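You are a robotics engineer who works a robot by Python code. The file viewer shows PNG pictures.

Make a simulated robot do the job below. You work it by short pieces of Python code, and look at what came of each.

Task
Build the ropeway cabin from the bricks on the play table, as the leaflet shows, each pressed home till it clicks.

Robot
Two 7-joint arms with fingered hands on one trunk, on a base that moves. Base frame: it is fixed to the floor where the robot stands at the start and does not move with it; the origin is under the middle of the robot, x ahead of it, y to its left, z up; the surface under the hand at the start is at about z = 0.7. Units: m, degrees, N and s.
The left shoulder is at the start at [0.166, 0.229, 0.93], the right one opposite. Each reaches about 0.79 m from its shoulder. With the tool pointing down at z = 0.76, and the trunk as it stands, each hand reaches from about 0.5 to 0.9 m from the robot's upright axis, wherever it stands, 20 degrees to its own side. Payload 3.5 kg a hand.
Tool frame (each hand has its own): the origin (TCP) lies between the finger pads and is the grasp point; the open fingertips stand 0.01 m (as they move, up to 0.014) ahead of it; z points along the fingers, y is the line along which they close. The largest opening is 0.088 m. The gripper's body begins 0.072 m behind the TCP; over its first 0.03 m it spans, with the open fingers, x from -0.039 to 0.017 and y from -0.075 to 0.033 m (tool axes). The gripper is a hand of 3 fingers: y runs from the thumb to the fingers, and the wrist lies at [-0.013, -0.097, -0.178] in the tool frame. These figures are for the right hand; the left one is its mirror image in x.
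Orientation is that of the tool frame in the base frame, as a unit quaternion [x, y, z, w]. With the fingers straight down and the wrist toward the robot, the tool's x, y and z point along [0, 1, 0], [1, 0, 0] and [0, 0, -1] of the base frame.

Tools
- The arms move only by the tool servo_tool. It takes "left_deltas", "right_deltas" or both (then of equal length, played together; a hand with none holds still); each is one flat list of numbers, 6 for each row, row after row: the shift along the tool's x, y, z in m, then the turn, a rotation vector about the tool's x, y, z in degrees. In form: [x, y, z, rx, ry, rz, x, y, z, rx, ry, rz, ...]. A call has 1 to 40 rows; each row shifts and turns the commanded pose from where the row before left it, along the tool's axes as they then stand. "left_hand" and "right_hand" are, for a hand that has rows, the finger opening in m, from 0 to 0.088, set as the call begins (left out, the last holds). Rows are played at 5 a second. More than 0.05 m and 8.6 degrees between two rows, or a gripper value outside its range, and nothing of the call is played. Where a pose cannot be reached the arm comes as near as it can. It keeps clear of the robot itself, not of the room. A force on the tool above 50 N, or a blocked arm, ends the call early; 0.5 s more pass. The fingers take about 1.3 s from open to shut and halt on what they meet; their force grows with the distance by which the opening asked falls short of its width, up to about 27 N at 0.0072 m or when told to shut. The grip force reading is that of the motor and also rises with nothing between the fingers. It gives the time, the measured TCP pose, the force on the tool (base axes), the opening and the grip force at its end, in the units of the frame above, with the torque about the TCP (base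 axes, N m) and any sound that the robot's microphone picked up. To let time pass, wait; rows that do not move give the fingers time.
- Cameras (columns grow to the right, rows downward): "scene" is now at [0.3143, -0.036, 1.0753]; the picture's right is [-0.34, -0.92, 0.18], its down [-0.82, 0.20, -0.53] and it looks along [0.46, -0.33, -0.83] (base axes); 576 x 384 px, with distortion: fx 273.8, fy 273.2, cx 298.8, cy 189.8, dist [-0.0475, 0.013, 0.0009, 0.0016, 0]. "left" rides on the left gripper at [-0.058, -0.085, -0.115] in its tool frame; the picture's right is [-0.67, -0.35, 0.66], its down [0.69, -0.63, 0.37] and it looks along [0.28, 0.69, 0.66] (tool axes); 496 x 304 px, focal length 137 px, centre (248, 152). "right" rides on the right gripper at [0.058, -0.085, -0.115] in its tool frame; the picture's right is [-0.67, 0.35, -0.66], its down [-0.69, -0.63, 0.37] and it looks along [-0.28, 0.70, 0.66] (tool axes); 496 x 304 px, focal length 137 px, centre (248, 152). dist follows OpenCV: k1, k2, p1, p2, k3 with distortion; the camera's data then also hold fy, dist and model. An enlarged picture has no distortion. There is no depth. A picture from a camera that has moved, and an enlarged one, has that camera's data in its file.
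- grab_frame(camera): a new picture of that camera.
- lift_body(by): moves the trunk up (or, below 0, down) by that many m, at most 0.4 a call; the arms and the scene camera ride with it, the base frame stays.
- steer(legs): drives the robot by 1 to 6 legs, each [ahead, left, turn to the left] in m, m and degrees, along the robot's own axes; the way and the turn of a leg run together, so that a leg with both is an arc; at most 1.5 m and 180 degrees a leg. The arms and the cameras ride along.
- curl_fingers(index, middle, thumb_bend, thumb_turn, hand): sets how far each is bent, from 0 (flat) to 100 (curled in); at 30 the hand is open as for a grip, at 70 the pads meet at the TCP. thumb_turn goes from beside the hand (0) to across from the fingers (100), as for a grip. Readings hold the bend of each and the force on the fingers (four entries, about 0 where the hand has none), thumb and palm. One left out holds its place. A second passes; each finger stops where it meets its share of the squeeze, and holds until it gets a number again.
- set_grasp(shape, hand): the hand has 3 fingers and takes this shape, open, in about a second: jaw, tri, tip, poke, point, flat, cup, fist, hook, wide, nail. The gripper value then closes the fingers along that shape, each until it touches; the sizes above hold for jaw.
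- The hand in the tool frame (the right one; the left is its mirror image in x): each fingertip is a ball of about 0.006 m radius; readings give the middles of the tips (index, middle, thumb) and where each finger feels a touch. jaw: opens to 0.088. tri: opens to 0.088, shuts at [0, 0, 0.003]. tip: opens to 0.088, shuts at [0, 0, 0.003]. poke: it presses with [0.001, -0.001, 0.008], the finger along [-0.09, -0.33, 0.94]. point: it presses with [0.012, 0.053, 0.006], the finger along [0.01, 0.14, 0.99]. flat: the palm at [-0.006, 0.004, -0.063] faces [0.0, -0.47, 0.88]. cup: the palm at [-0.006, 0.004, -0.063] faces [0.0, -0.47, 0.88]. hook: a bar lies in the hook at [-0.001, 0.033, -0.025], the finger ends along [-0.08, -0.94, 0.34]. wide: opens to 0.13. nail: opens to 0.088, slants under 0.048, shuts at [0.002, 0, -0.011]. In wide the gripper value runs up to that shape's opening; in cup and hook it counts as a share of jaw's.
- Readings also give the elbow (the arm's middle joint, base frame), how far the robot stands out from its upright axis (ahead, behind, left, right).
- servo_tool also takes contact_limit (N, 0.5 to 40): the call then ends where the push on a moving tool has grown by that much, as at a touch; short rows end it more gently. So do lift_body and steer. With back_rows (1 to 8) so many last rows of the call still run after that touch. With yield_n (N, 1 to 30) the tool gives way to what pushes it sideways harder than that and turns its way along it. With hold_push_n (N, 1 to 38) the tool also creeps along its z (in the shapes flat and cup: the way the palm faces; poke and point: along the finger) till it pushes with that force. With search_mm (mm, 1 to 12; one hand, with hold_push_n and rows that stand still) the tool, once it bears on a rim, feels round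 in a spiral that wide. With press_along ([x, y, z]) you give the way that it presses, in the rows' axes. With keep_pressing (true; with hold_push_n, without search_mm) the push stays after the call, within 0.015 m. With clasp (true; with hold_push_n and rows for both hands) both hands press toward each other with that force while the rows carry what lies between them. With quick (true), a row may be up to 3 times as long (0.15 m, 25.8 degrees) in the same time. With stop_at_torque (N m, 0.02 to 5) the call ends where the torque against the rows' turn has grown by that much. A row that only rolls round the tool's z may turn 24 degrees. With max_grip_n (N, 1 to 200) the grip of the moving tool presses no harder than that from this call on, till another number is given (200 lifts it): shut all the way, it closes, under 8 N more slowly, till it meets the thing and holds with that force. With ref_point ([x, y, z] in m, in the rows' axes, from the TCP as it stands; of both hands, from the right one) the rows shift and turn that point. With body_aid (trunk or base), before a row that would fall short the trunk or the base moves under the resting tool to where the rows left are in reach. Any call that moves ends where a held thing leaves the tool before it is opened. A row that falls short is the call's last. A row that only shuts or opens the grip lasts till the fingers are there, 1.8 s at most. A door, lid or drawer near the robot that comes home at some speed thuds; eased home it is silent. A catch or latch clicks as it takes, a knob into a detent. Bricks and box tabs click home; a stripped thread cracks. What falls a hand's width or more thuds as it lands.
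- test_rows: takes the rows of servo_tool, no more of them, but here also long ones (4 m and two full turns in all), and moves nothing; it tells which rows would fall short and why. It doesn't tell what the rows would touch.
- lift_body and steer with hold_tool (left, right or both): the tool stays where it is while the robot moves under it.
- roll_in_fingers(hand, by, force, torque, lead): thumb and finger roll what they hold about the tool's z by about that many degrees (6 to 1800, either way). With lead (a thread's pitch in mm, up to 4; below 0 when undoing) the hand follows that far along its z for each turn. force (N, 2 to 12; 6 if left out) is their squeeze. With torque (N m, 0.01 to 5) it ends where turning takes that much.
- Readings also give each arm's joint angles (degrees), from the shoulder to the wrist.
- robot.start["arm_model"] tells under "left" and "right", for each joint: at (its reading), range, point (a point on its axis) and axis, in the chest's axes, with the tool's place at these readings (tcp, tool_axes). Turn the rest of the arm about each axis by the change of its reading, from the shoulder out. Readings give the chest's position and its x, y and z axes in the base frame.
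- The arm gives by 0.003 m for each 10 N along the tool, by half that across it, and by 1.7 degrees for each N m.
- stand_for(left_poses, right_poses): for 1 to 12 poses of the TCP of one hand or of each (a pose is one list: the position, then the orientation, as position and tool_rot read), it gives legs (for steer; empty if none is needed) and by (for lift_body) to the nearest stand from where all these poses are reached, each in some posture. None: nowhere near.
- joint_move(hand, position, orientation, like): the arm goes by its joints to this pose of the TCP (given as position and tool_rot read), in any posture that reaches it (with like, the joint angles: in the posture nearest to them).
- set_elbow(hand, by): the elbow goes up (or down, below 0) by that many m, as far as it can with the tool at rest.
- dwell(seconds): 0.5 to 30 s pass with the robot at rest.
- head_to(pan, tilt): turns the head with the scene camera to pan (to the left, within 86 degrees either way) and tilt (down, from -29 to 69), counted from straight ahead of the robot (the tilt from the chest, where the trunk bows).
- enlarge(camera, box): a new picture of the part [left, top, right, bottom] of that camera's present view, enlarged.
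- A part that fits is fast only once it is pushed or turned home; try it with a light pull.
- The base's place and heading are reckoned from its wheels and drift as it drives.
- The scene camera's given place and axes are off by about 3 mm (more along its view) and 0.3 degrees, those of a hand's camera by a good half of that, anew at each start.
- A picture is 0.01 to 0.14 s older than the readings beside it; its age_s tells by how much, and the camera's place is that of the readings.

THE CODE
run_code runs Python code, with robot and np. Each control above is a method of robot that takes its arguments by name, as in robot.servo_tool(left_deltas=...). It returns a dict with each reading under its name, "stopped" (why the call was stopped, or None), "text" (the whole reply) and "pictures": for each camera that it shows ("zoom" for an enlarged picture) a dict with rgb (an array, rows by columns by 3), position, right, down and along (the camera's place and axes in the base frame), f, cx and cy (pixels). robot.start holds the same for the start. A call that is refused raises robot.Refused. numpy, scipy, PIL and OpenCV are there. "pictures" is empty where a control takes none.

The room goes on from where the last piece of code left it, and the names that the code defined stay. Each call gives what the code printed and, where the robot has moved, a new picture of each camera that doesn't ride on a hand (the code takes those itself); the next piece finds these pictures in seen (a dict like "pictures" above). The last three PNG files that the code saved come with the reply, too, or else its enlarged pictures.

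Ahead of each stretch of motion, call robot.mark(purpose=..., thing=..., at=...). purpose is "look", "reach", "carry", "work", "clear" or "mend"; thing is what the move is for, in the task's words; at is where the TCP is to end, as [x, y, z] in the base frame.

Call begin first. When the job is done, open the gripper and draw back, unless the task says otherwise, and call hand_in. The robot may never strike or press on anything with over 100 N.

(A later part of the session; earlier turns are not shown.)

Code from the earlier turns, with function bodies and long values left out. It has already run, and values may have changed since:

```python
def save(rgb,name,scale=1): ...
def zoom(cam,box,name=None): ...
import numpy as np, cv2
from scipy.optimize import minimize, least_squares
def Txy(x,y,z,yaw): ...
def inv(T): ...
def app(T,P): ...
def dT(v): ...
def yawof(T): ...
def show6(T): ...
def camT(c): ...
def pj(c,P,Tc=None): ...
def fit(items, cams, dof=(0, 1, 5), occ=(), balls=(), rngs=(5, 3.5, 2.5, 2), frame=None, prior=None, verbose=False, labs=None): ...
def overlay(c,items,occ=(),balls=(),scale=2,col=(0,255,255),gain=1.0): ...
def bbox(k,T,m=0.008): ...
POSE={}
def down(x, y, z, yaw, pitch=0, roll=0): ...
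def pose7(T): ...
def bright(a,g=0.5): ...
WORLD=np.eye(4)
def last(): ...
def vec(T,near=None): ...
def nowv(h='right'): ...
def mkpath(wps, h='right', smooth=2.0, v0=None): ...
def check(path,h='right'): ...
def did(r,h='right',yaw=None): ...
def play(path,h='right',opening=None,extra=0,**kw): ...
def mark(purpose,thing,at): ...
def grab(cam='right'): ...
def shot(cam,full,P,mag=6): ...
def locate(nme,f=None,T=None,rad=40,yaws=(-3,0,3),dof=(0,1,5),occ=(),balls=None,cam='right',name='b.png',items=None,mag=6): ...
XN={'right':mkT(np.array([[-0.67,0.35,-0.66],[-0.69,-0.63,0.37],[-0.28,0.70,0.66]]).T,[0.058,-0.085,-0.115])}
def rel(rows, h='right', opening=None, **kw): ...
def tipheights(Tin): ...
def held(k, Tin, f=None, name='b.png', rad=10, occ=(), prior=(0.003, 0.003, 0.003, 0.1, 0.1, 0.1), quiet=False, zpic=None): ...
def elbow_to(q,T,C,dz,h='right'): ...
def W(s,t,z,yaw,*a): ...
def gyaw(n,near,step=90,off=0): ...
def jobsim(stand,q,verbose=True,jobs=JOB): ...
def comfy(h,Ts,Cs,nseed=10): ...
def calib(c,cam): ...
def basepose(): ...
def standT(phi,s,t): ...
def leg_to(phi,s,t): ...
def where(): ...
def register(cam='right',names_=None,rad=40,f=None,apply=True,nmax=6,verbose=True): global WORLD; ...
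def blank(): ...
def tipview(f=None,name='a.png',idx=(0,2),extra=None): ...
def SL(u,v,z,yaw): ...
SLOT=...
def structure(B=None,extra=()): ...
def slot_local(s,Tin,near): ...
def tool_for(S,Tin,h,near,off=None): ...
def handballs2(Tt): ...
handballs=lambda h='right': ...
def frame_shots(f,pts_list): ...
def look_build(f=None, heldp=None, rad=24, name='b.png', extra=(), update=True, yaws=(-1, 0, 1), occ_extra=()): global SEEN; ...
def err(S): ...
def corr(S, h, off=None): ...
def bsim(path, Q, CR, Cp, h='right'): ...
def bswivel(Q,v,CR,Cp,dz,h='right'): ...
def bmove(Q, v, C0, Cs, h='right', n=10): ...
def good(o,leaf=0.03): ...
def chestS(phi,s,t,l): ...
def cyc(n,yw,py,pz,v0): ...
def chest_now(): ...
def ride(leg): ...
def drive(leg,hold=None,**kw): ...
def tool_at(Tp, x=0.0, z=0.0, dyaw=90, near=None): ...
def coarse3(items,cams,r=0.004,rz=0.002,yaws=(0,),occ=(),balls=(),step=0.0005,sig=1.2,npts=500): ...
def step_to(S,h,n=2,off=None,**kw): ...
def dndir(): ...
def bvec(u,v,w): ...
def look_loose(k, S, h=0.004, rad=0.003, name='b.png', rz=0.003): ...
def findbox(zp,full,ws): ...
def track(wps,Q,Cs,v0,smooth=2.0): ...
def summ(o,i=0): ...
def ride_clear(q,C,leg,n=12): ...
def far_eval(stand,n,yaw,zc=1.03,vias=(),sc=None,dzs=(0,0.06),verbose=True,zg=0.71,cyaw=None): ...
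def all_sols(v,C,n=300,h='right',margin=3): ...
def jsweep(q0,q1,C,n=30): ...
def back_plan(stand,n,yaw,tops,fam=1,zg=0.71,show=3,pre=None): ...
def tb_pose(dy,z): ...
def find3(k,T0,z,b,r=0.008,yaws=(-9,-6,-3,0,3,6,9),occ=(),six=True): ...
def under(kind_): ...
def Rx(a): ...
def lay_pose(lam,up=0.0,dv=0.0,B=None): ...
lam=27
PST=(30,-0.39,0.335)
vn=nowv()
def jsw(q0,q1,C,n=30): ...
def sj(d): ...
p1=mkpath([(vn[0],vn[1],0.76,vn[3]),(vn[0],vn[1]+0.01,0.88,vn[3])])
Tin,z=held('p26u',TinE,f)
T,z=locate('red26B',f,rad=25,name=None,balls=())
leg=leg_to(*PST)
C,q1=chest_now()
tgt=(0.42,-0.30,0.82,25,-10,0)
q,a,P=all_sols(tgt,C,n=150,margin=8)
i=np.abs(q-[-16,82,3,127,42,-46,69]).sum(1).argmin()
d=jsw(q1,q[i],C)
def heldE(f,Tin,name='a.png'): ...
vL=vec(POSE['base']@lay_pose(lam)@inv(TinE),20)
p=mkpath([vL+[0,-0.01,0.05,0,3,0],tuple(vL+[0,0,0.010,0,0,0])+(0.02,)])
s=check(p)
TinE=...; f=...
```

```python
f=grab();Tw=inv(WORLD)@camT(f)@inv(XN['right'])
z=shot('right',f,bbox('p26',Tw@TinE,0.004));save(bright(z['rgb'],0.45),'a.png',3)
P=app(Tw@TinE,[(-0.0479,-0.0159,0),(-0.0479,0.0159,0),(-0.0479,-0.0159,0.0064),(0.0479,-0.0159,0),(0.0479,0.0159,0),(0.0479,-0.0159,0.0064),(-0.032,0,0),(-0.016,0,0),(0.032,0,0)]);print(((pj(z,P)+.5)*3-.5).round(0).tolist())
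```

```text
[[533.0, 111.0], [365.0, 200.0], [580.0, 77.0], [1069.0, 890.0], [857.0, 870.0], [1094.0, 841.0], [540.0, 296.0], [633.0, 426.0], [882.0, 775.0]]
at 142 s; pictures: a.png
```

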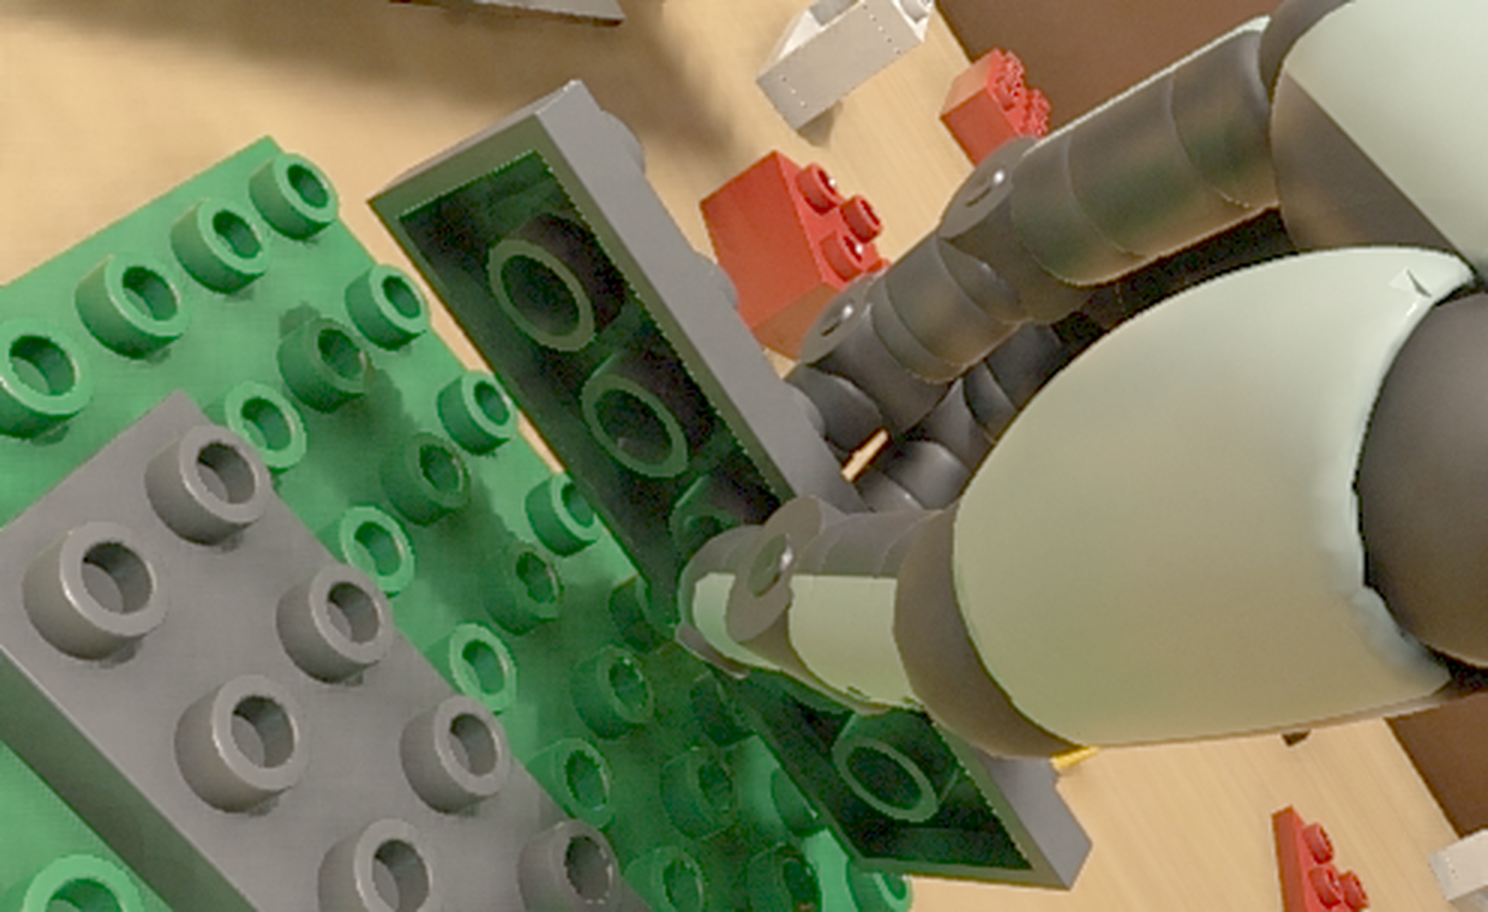

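```python
pts=(np.array([(537,111),(368,201),(578,79),(1068,888),(862,868),(1091,843),(541,295),(634,424),(885,772)])+.5)/3-.5
loc=np.array([(-0.0479,-0.0159,0),(-0.0479,0.0159,0),(-0.0479,-0.0159,0.0064),(0.0479,-0.0159,0),(0.0479,0.0159,0),(0.0479,-0.0159,0.0064),(-0.032,0,0),(-0.016,0,0),(0.032,0,0)])
T0=Tw@TinE;s=least_squares(lambda x:(pj(z,app(T0@dT(x),loc))-pts).ravel(),np.zeros(6),x_scale=[1e-3]*3+[1e-2]*3);T=T0@dT(s.x);print(show6(inv(Tw)@T),np.abs(s.fun).max())
TinE=SEEN['Tin']=TinE@dT(s.x*0.6);err(lay_pose(lam))
d=corr(lay_pose(lam),0.004);print(d.round(2))
r=rel([d*0.45,d*0.4,d*0.15],max_grip_n=6)
f=grab();look_build(f,heldp=('p26u',TinE),rad=0.003);TinE=SEEN['Tin']=heldE(f,SEEN['Tin']);err(lay_pose(lam))
```

```text
xyz(mm) [2.02 2.63 9.02] ypr [-171.14   -7.15   95.83] 1.1499784850797425
off slot: u -1.83 v -3.75 up 11.44 mm | tilt about u 2.41 about v 4.87 yaw 0.77 deg
[-0.87  0.75  8.14  2.96 -4.41 -1.35]
t=143.2 stop=None | tcp [ 419.8 -200.5  733.8] ypr [ 17.58 -20.59  -9.8 ] | F [-0.1, 0.0, 0.3] M [0.02, 0.0, -0.02] | open 0.0069 grip 6.9 ff [1.9, 4.0, 0.1, 0.0, 5.8, 0.0]
   q [2.8, 46.4, -21.4, 124.6, 6.8, -71.1, 73.0] elbow [0.1241, -0.484, 0.8744] clear [0.064, 0.073, 0.193] chest [-0.0937, -0.0898, 1.0985] tips [[0.0052, 0.0158, 0.0035], [-0.0098, 0.0132, 0.0025], [-0.0003, -0.0025, 0.004]]
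   * right_touch : [[0.0063, 0.0127, 0.001], [-0.0096, 0.0106, 0.0028], [-0.0002, 0.0012, 0.0022]]
   * right joints allow a turn about the tool's z of : [80.0, -70.0]
held p26u xyz(mm) [1.78 1.65 8.47] ypr [-169.39   -6.04   94.27] sd [0.5  0.1  0.29 0.25 0.26 0.47] frac 0.93 rms 0.65
build score 0.90 xyz(mm) [ 399.7  -201.32  700.87] ypr [-7.819e+01 -5.000e-02  1.000e-01] moved [ 0.1 -0.4  0.9] sd [0.06 0.02 0.06 0.05 0.06 0.04] frac 0.89 rms 0.6
held xyz(mm) [1.75 1.97 8.77] ypr [-169.87   -6.43   94.29] [0.46 0.07 0.27 0.24 0.26 0.35] 0.89 0.65
off slot: u 1.88 v 1.02 up 3.84 mm | tilt about u -0.93 about v -0.06 yaw -1.30 deg
at 143 s; pictures: scene, b.png, a.png
```

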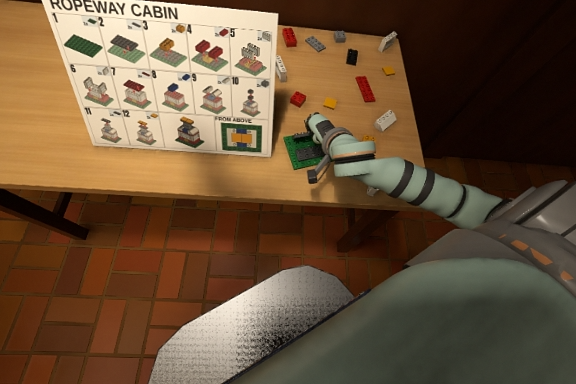

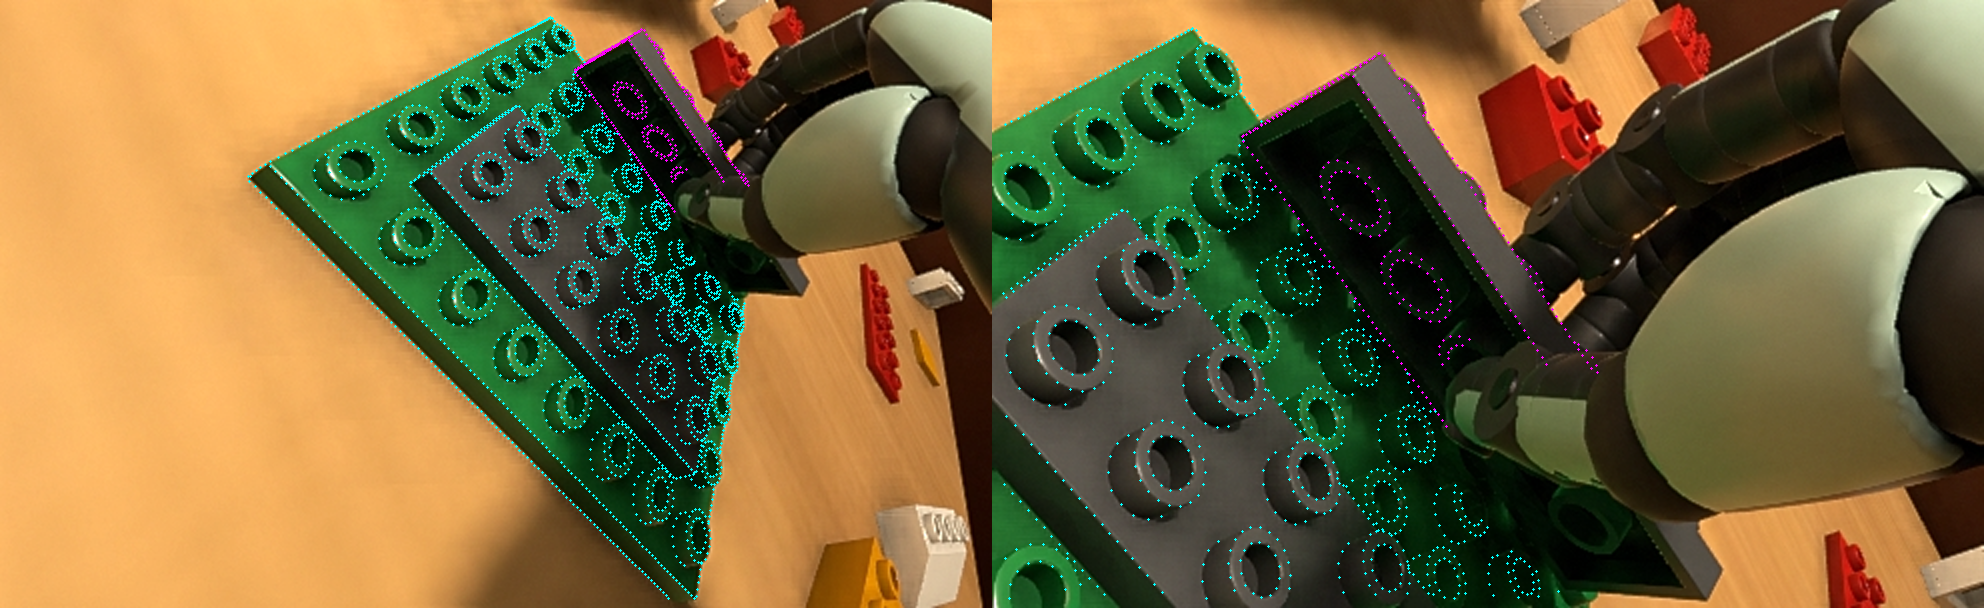

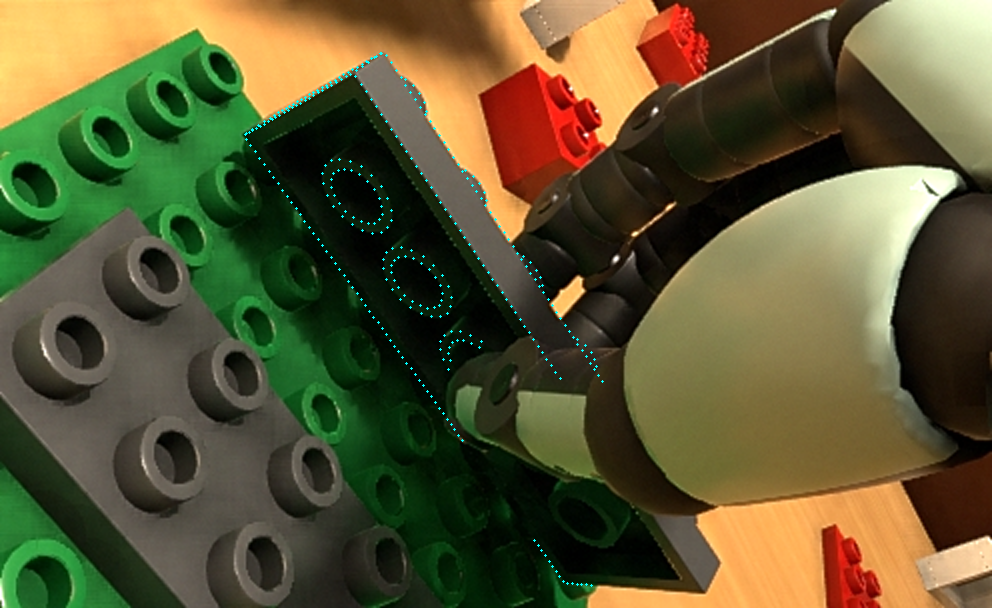

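```python
d=corr(lay_pose(lam),0.002);d[:2]*=0.85;dn=dndir();print(d.round(2),dn.round(2))
r=rel([d*0.5,d*0.5]+[tuple(dn*0.6)]*6,contact_limit=1.8)
f=grab();look_build(f,heldp=('p26u',TinE),rad=0.003);TinE=SEEN['Tin']=heldE(f,SEEN['Tin']);err(lay_pose(lam))
```

```text
[ 1.84 -1.22  1.14 -1.13  0.37 -1.06] [ 0.17 -0.35  0.92]
t=145.3 stop=None | tcp [ 417.6 -199.2  727.6] ypr [ 18.33 -21.35 -10.08] | F [-0.5, -0.5, -0.8] M [0.02, 0.0, 0.01] | open 0.0059 grip 6.0 ff [1.6, 3.9, 0.0, 0.0, 5.1, 0.0]
   q [2.1, 46.4, -22.2, 123.9, 4.1, -68.8, 73.0] elbow [0.1205, -0.4836, 0.8758] clear [0.062, 0.066, 0.193] chest [-0.0937, -0.0898, 1.0984] tips [[0.0052, 0.0158, 0.0035], [-0.0098, 0.0132, 0.0025], [0.0, -0.0036, 0.0028]]
   * right_touch : [[0.006, 0.0131, 0.0009], [-0.0092, 0.0104, 0.0038], [-0.001, 0.0011, 0.0012]]
   * right joints allow a turn about the tool's z of : [80.0, -70.0]
held p26u xyz(mm) [1.62 2.11 8.91] ypr [-168.63   -6.21   97.01] sd [0.46 0.09 0.26 0.25 0.27 0.46] frac 0.88 rms 0.62
build score 0.89 xyz(mm) [ 398.15 -200.08  700.7 ] ypr [-7.854e+01 -6.000e-02  1.400e-01] moved [-1.5  1.2  0.7] sd [0.06 0.02 0.05 0.05 0.06 0.04] frac 0.9 rms 0.6
held xyz(mm) [1.62 2.3  9.06] ypr [-168.89   -6.44   97.2 ] [0.42 0.07 0.25 0.23 0.29 0.32] 0.83 0.64
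off slot: u 0.95 v 1.04 up -1.38 mm | tilt about u 2.89 about v 0.06 yaw -0.91 deg
at 145 s; pictures: scene, b.png, a.png
```

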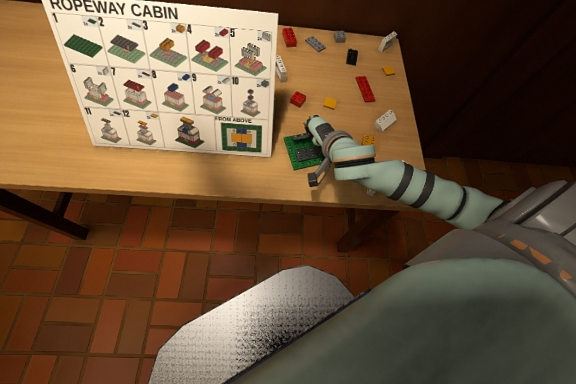

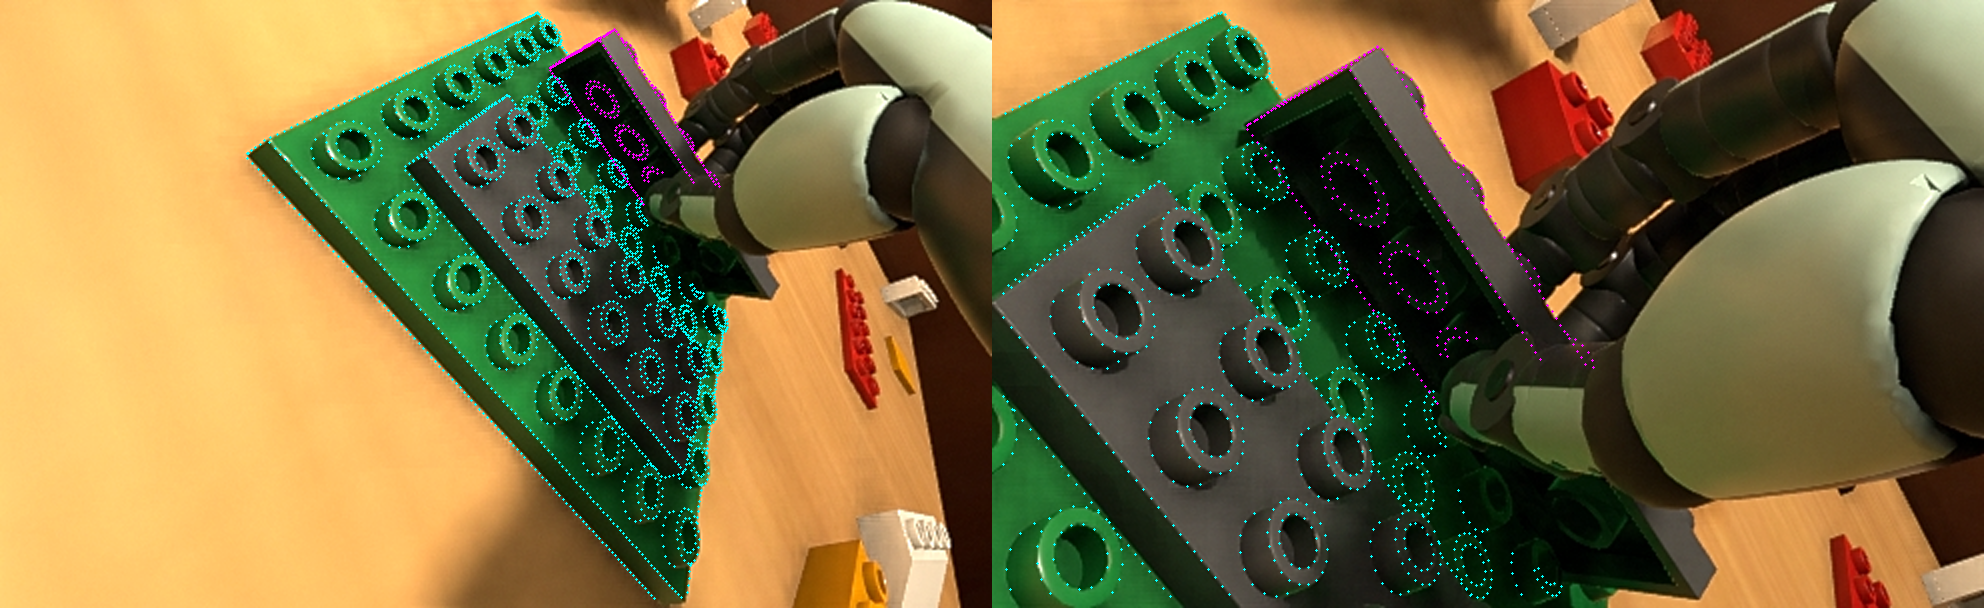

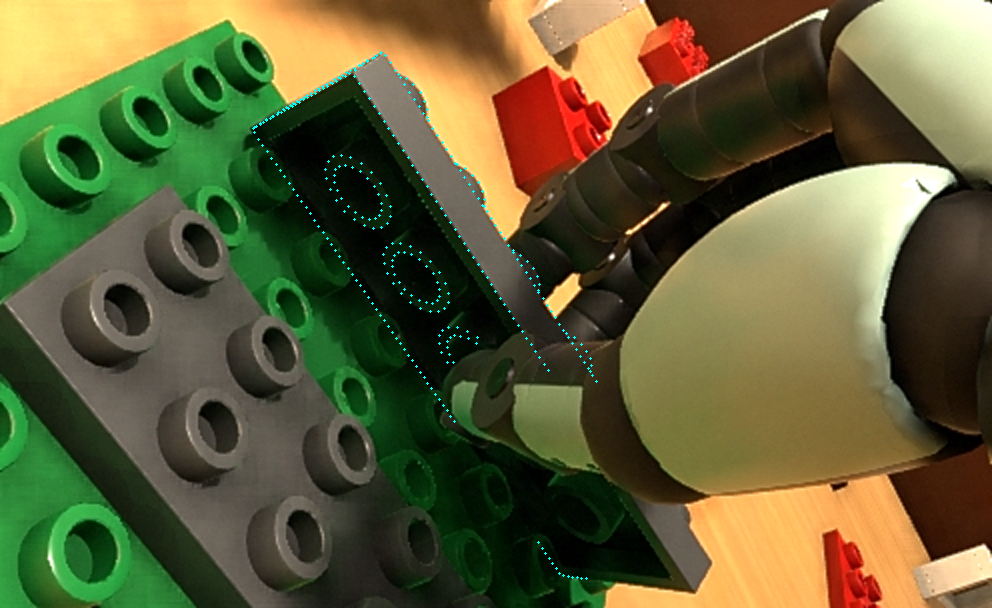

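```python
Tw=inv(WORLD)@camT(f)@inv(XN['right'])
z=shot('right',f,bbox('p26',Tw@TinE,0.004));im=cv2.resize(bright(z['rgb'],0.4),None,fx=3,fy=3,interpolation=cv2.INTER_CUBIC);save(im,'a.png')
P=app(Tw@TinE,loc);print(((pj(z,P)+.5)*3-.5).round(0).tolist())
```

```text
[[526.0, 100.0], [374.0, 186.0], [573.0, 68.0], [1043.0, 887.0], [842.0, 860.0], [1071.0, 839.0], [535.0, 281.0], [623.0, 410.0], [863.0, 765.0]]
at 145 s; pictures: a.png
```

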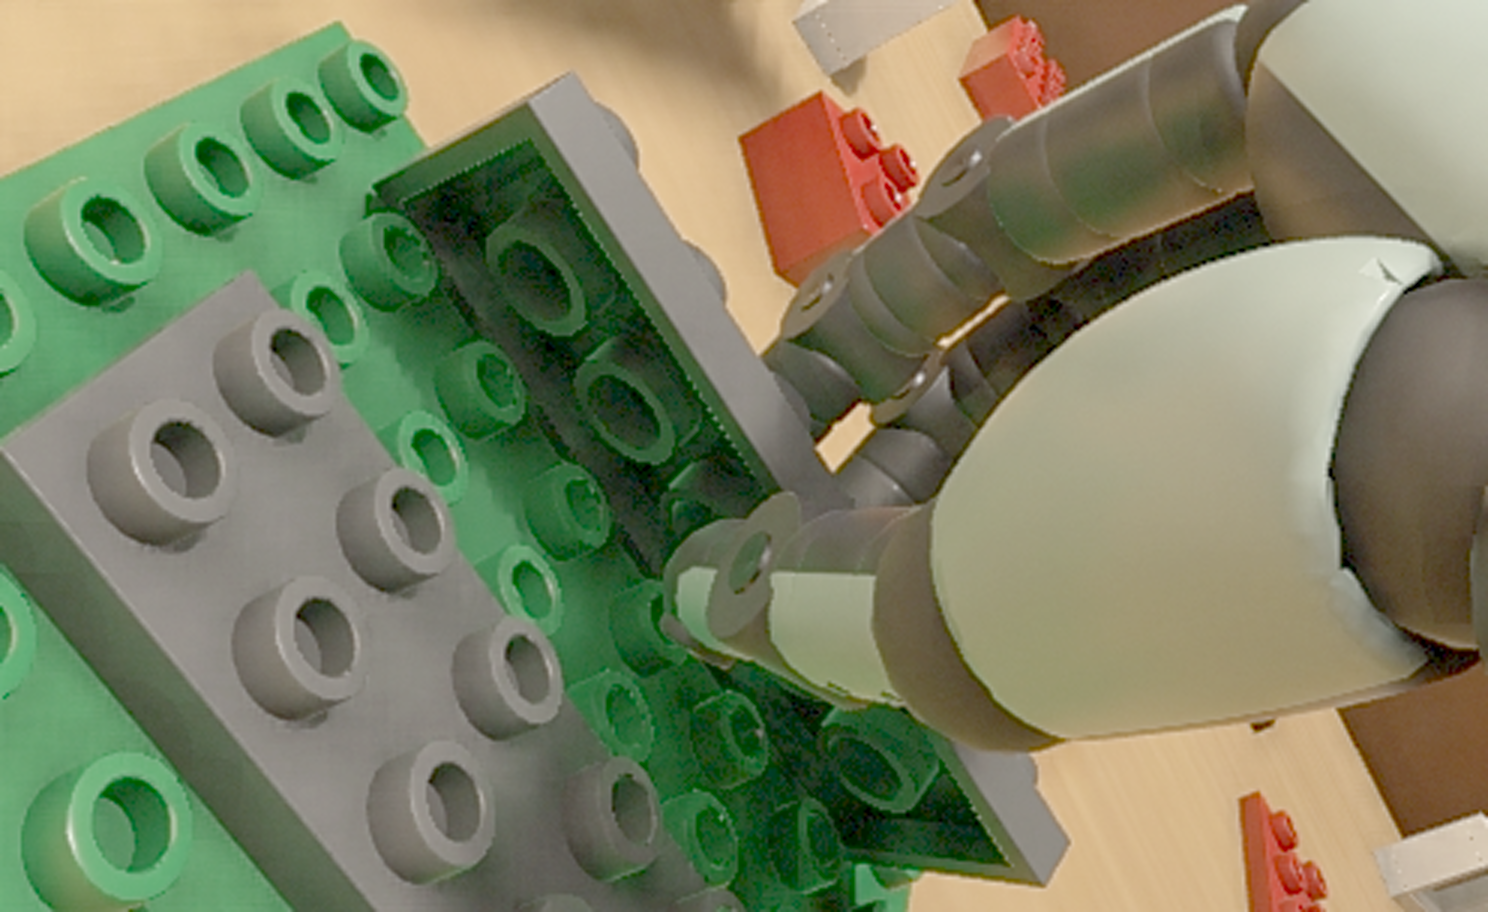

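```python
r=rel([tuple(bvec(-0.7,0,0)),tuple(bvec(0,0,0.8)),tuple(bvec(0,0,2)),tuple(bvec(0,0,1.5))],opening=0.016)
f=grab();z=zoom('right',[170,110,310,215]);save(bright(z['rgb'],0.5),'a.png',2)
```

```text
t=147.3 stop=None | tcp [ 416.2 -198.4  732. ] ypr [ 18.52 -21.35  -9.95] | F [0.2, 0.0, 0.6] M [0.0, -0.02, 0.01] | open 0.0186 grip 0.0 ff [0.0, 0.1, 0.0, 0.0, 0.0, 0.1]
   q [2.3, 46.4, -21.9, 124.5, 4.9, -69.5, 72.8] elbow [0.1213, -0.4862, 0.8722] clear [0.061, 0.07, 0.193] chest [-0.0937, -0.0897, 1.0984] tips [[0.0046, 0.0136, 0.0033], [-0.0095, 0.0135, 0.0031], [-0.0002, -0.015, 0.0023]]
   * right joints allow a turn about the tool's z of : [80.0, -70.0]
at 147 s; pictures: scene, a.png
```

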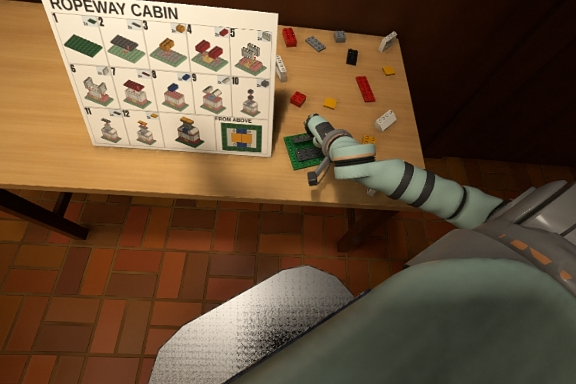

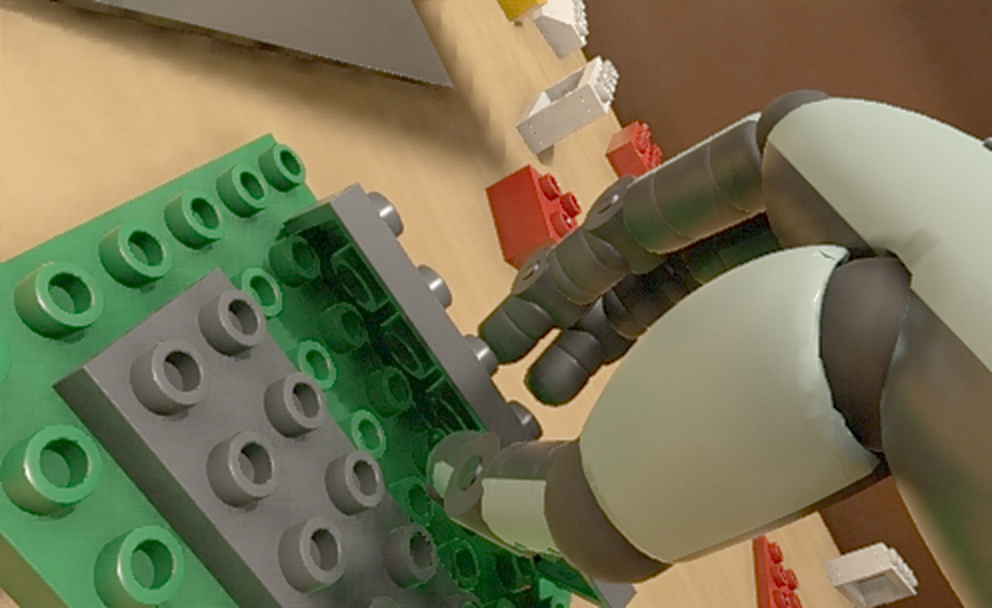

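```python
vn=nowv();eu=POSE['base'][:3,0];ev=POSE['base'][:3,1];BVn=yawof(POSE['base'])+90
p=[vn+np.r_[ev*a/1000+[0,0,h/1000],0,0,0] for a,h in ((0,2),(-1,5),(-4,6.5),(-7,7.5),(-8,10))]
c=app(POSE['base'],[0,0.016,0])
p+=mkpath([(c[0],c[1],0.752,BVn,0,0,0.012)],v0=p[-1],smooth=1)
s=check(p)
r=play(p,opening=0.036)
f=grab();z=zoom('right',[150,110,310,235]);save(bright(z['rgb'],0.6),'a.png',2)
```

```text
sim: rows 10 ikerr 0.0000 leaf 0.061@0 table/wall 0.072 self 0.190 jointmargin 16(j4) q_end [ 12.  44. -11. 124.  48. -97.  76.] elbow [ 0.163 -0.46   0.868]
test: every row is in reach
t=150.3 stop=None | tcp [ 415.4 -197.3  750.7] ypr [11.78 -0.32 -0.03] | F [0.2, 0.9, 0.7] M [0.03, 0.01, 0.01] | open 0.0364 grip 0.0 ff [0.0, 0.1, 0.0, 0.1, 0.0, 0.0]
   q [11.1, 44.5, -11.6, 124.1, 46.6, -96.0, 75.6] elbow [0.1624, -0.4592, 0.8715] clear [0.067, 0.097, 0.191] chest [-0.0935, -0.0897, 1.0984] tips [[0.0053, 0.0242, 0.0028], [-0.0084, 0.0242, 0.0035], [0.0008, -0.0238, 0.0019]]
   * right joints allow a turn about the tool's z of : [100.0, -300.0]
at 150 s; pictures: scene, a.png
```

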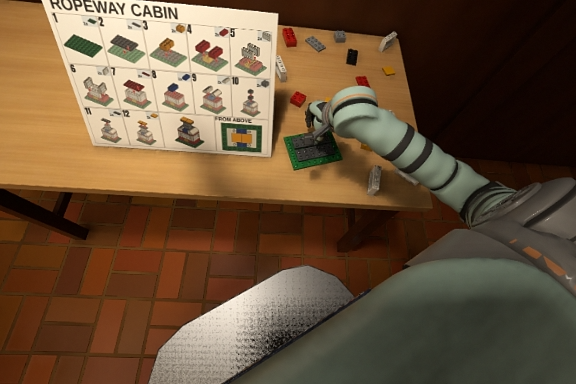

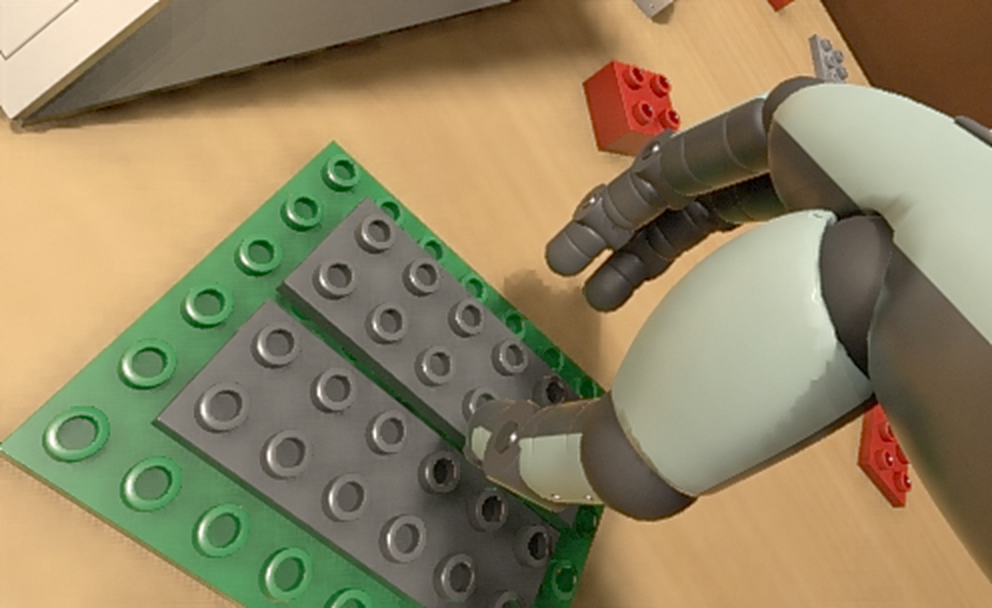

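```python
S=SLOT['d2'][1]
look_loose('p26',Txy(0,0.002,0,0)@S);e=err(S)
```

```text
held p26 xyz(mm) [-0.06  0.18 41.15] ypr [-178.32    0.37  179.16] sd [0.16 0.05 0.25 0.29 0.31 0.16] frac 0.96 rms 0.51
build score 0.99 xyz(mm) [ 398.34 -201.01  699.7 ] ypr [-7.869e+01 -8.000e-02 -5.000e-02] moved [ 0.2 -0.9 -0.3] sd [0.03 0.02 0.07 0.07 0.07 0.03] frac 0.91 rms 0.57
off slot: u -0.02 v 1.90 up 3.93 mm | tilt about u -0.35 about v -0.37 yaw -1.37 deg
at 150 s; pictures: b.png
```

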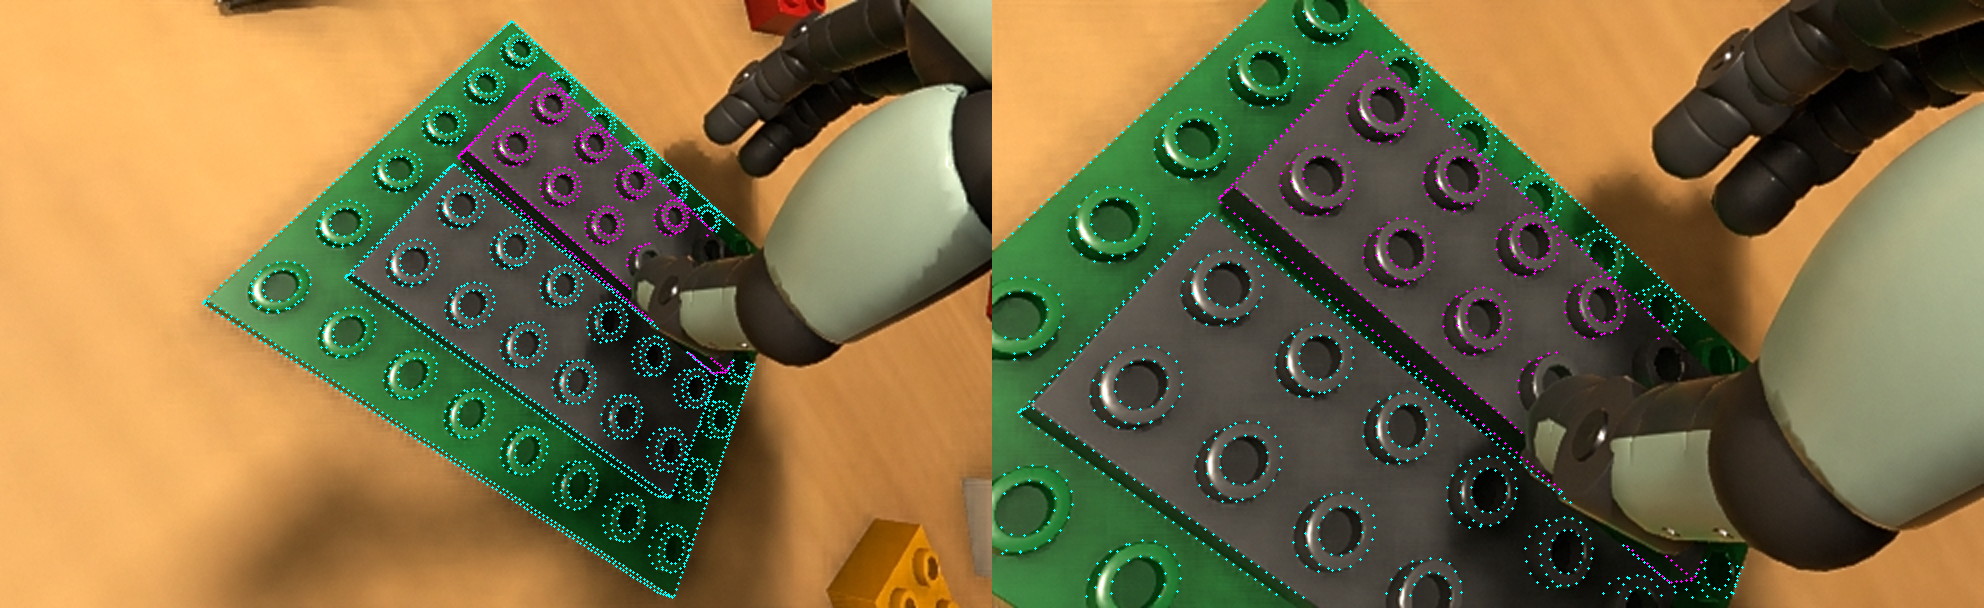

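```python
def bp(u,v,z,yaw,pitch=0,roll=0,*a):
    # tool pose from base-plate coordinates (mm), corrected for the present offset between camera and readings
    P=app(SEEN['B'],np.array([u,v,z])/1000);return tuple(P+nowv()[:3]-SEEN['Tw'][:3,3])+(yawof(SEEN['B'])+yaw,pitch,roll)+tuple(a)
mark('work','second dark 2x6 plate',bp(0,16,21,90))
fy=45.5
p=mkpath([bp(-2,2,44,90,0,0,0.008),bp(-2,44.5-fy,30,90,0,0,0.007),bp(-2,44-fy,22,90,0,0,0.004)],smooth=1)
r=play(p,opening=0.08)
look_loose('p26',Txy(0,0.002,0,0)@S);e=err(S);print((app(inv(SEEN['Bt']),np.array(last()['right_fingertips']))*1000).round(1))
```

```text
t=152.2 stop=None | tcp [ 397.7 -196.6  720.7] ypr [11.14  0.31  0.19] | F [0.4, -0.7, 0.7] M [-0.02, -0.01, 0.02] | open 0.0805 grip 0.0 ff [0.0, 0.0, 0.1, 0.1, 0.1, 0.1]
   q [7.5, 42.7, -14.1, 123.5, 40.5, -91.6, 75.4] elbow [0.1392, -0.4624, 0.8635] clear [0.069, 0.067, 0.184] chest [-0.0936, -0.0897, 1.0984] tips [[0.0047, 0.0469, 0.005], [-0.0094, 0.0461, 0.0026], [-0.0001, -0.0471, 0.0026]]
   * right joints allow a turn about the tool's z of : [90.0, -300.0]
held p26 xyz(mm) [-2.77 18.81 11.07] ypr [-178.67    0.49  179.77] sd [0.23 0.06 0.26 0.31 0.28 0.24] frac 0.92 rms 0.58
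build score 1.00 xyz(mm) [ 398.35 -201.9   702.22] ypr [-7.868e+01 -1.600e-01 -3.000e-02] moved [ 0.  -0.9  2.2] sd [0.05 0.03 0.08 0.08 0.07 0.04] frac 0.91 rms 0.53
off slot: u -0.06 v 1.69 up 4.15 mm | tilt about u -0.38 about v -0.27 yaw -1.56 deg
[[ -7.4  45.8  16.6]
 [  6.7  45.   18.9]
 [ -3.  -48.2  19.2]]
at 152 s; pictures: scene, b.png
```

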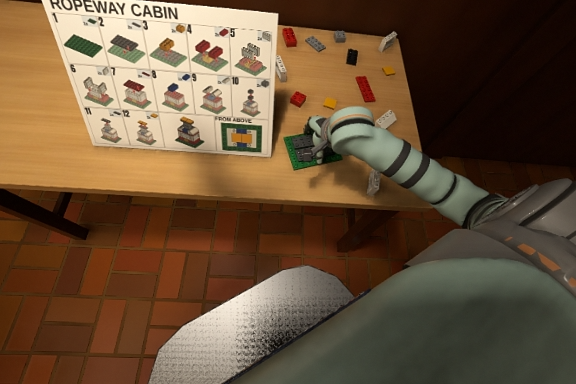

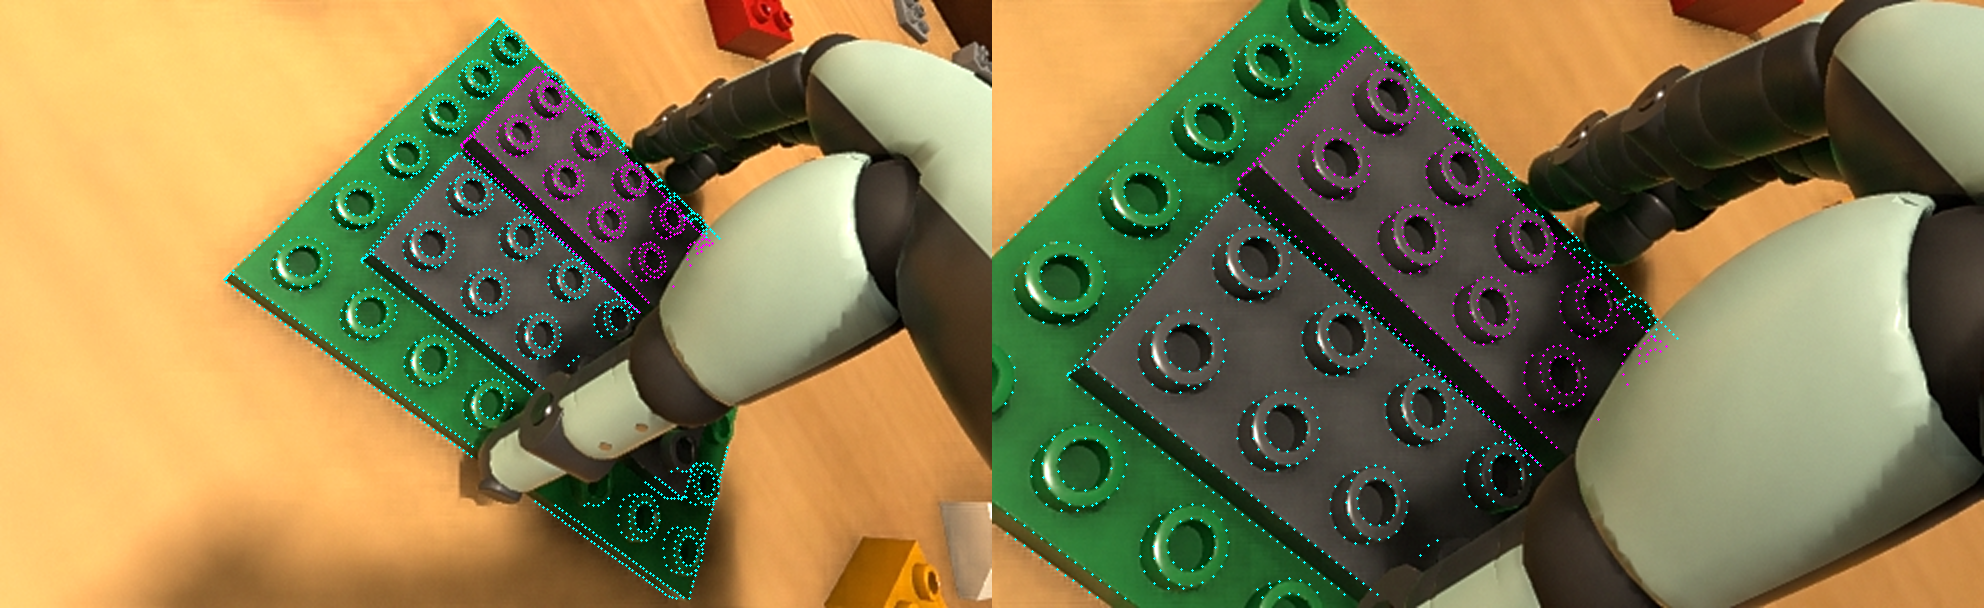

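```python
r=rel([tuple(bvec(0,-2,0.8)),tuple(bvec(0,-3,0.4)),tuple(bvec(0,-2,0)),tuple(bvec(0,-1.4,0)),tuple(bvec(0,-0.9,0)),(0,0,0),tuple(bvec(0,2,2)),tuple(bvec(0,5,8)),tuple(bvec(0,7,8))],contact_limit=3)
look_loose('p26',S);e=err(S)
```

```text
t=154.8 stop=None | tcp [ 401.8 -198.4  739.4] ypr [11.14  0.31  0.19] | F [-0.3, 1.1, -0.1] M [0.01, 0.01, 0.01] | open 0.0805 grip 0.0 ff [0.1, 0.1, 0.0, 0.0, 0.0, 0.0]
   q [9.0, 44.0, -12.7, 125.5, 44.7, -95.8, 77.1] elbow [0.1473, -0.4644, 0.8668] clear [0.069, 0.085, 0.188] chest [-0.0932, -0.0896, 1.0979] tips [[0.0047, 0.0469, 0.005], [-0.0094, 0.0461, 0.0026], [-0.0001, -0.0471, 0.0026]]
   * right joints allow a turn about the tool's z of : [90.0, -300.0]
held p26 xyz(mm) [-2.29 10.86 30.91] ypr [179.83   0.55 179.66] sd [0.17 0.06 0.23 0.29 0.28 0.18] frac 0.88 rms 0.58
build score 0.96 xyz(mm) [ 396.01 -199.96  699.69] ypr [-7.837e+01 -4.000e-02 -1.000e-01] moved [-2.3  1.9 -0.3] sd [0.04 0.02 0.08 0.08 0.07 0.04] frac 0.92 rms 0.54
off slot: u 0.14 v 0.10 up 3.80 mm | tilt about u -0.44 about v -0.40 yaw -0.27 deg
at 155 s; pictures: scene, b.png
```

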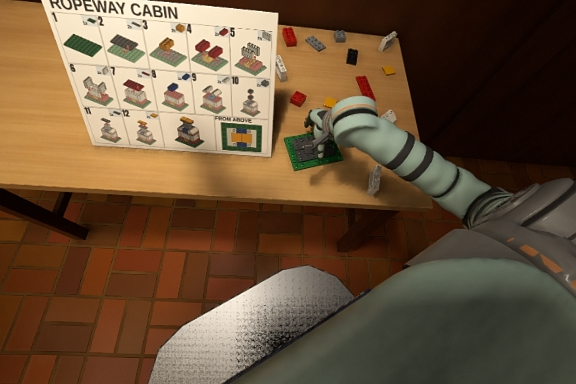

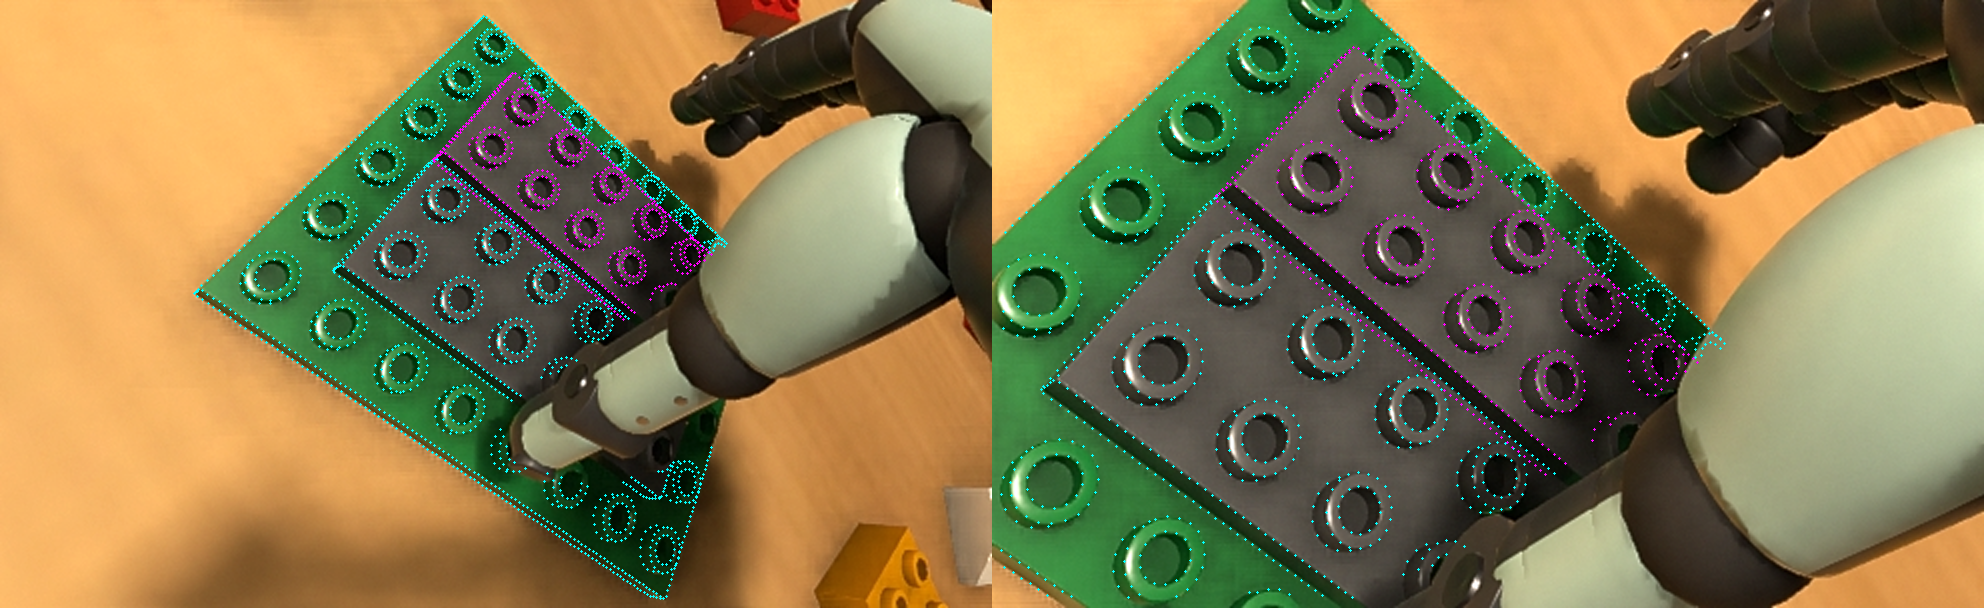

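```python
p=mkpath([bp(-2,12,39,90,0,0,0.003),bp(-2,16,37,90,0,0,0.002),bp(-2,16,31,90,0,0,0.004)],smooth=1)
print(len(p))
r=play(p,opening=0.0,max_grip_n=10)
r=rel([(0,0,1.2)]*9,contact_limit=4)
r=rel([(0,0,0)]*6,hold_push_n=32)
```

```text
8
t=156.8 stop=None | tcp [ 411.3 -194.4  731.3] ypr [11.62 -0.09  0.07] | F [-0.7, -0.2, 0.1] M [0.01, -0.01, -0.01] | open 0.0323 grip 0.0 ff [0.0, 0.0, 0.0, 0.1, 0.0, 0.1]
   q [10.0, 43.7, -13.6, 122.5, 42.9, -92.5, 75.0] elbow [0.1545, -0.4581, 0.8655] clear [0.067, 0.077, 0.187] chest [-0.0933, -0.0896, 1.0979] tips [[0.0042, 0.0232, 0.0047], [-0.0093, 0.0197, 0.0031], [-0.0003, -0.024, 0.0027]]
   * right joints allow a turn about the tool's z of : [100.0, -290.0]
t=158.0 stop=stopped in row 3 (right hand): the force on the tool changed by as much as was asked; the commanded pose now lies on the row's line, as far along as the tool got | tcp [ 411.5 -195.7  729.4] ypr [11.62 -0.09  0.07] | F [0.0, -0.1, 0.6] M [0.0, 0.01, 0.03] | open 0.0017 grip 3.1 ff [0.0, 0.0, 0.0, 0.0, 0.3, 0.0]
   q [9.9, 43.7, -13.6, 122.3, 42.8, -92.1, 74.9] elbow [0.1559, -0.4587, 0.8663] clear [0.068, 0.075, 0.187] chest [-0.0934, -0.0897, 1.0978] tips [[0.0054, 0.0113, 0.0023], [-0.0081, 0.0014, 0.0022], [0.0004, -0.008, 0.0033]]
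   * right joints allow a turn about the tool's z of : [100.0, -290.0]
   * stopped in row 3 (right hand) : the force on the tool changed by as much as was asked; the commanded pose now lies on the row's line, as far along as the tool got
t=159.4 stop=None | tcp [ 414.2 -194.4  724.5] ypr [11.3  -1.18  0.37] | F [8.1, -0.6, 31.2] M [0.2, -0.15, -0.1] | open 0.0012 grip 9.7 ff [36.2, 0.0, 0.0, 0.1, 0.1, 0.0]
   q [9.8, 43.3, -14.0, 120.8, 40.5, -89.4, 74.1] elbow [0.1506, -0.4571, 0.8667] clear [0.067, 0.071, 0.186] chest [-0.0959, -0.0889, 1.1003] tips [[0.0051, 0.0039, 0.0017], [-0.0087, -0.0003, 0.0022], [-0.0001, -0.0022, 0.0004]]
   * left_mean force : [0.25, 0.14, -0.1]
   * right_mean force : [5.75, -0.53, 21.28]
   * right_touch : [[0.0074, 0.0033, 0.0071], None, None]
   * right joints allow a turn about the tool's z of : [100.0, -290.0]
at 159 s; pictures: scene
```

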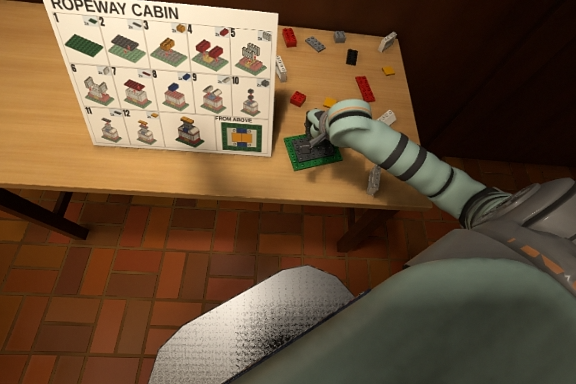

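```python
look_loose('p26',S,h=0.002);e=err(S);print((app(inv(SEEN['Bt']),np.array(last()['right_fingertips']+[last()['right_touch'][0]]))*1000).round(1))
```

```text
held p26 xyz(mm) [-2.25 -3.89 18.24] ypr [179.74   0.5  174.26] sd [0.17 0.06 0.24 0.26 0.33 0.18] frac 0.86 rms 0.49
build score 0.99 xyz(mm) [ 394.88 -200.94  701.26] ypr [-78.33  -0.17  -0.  ] moved [-1.1 -1.   1.3] sd [0.03 0.02 0.06 0.07 0.08 0.03] frac 0.93 rms 0.55
off slot: u 0.09 v 0.08 up 1.13 mm | tilt about u -4.49 about v -0.19 yaw -0.08 deg
[[-7.1 23.5 24.3]
 [ 6.6 19.3 23.6]
 [-2.  17.4 25.4]
 [-9.5 23.1 18.9]]
at 159 s; pictures: b.png
```

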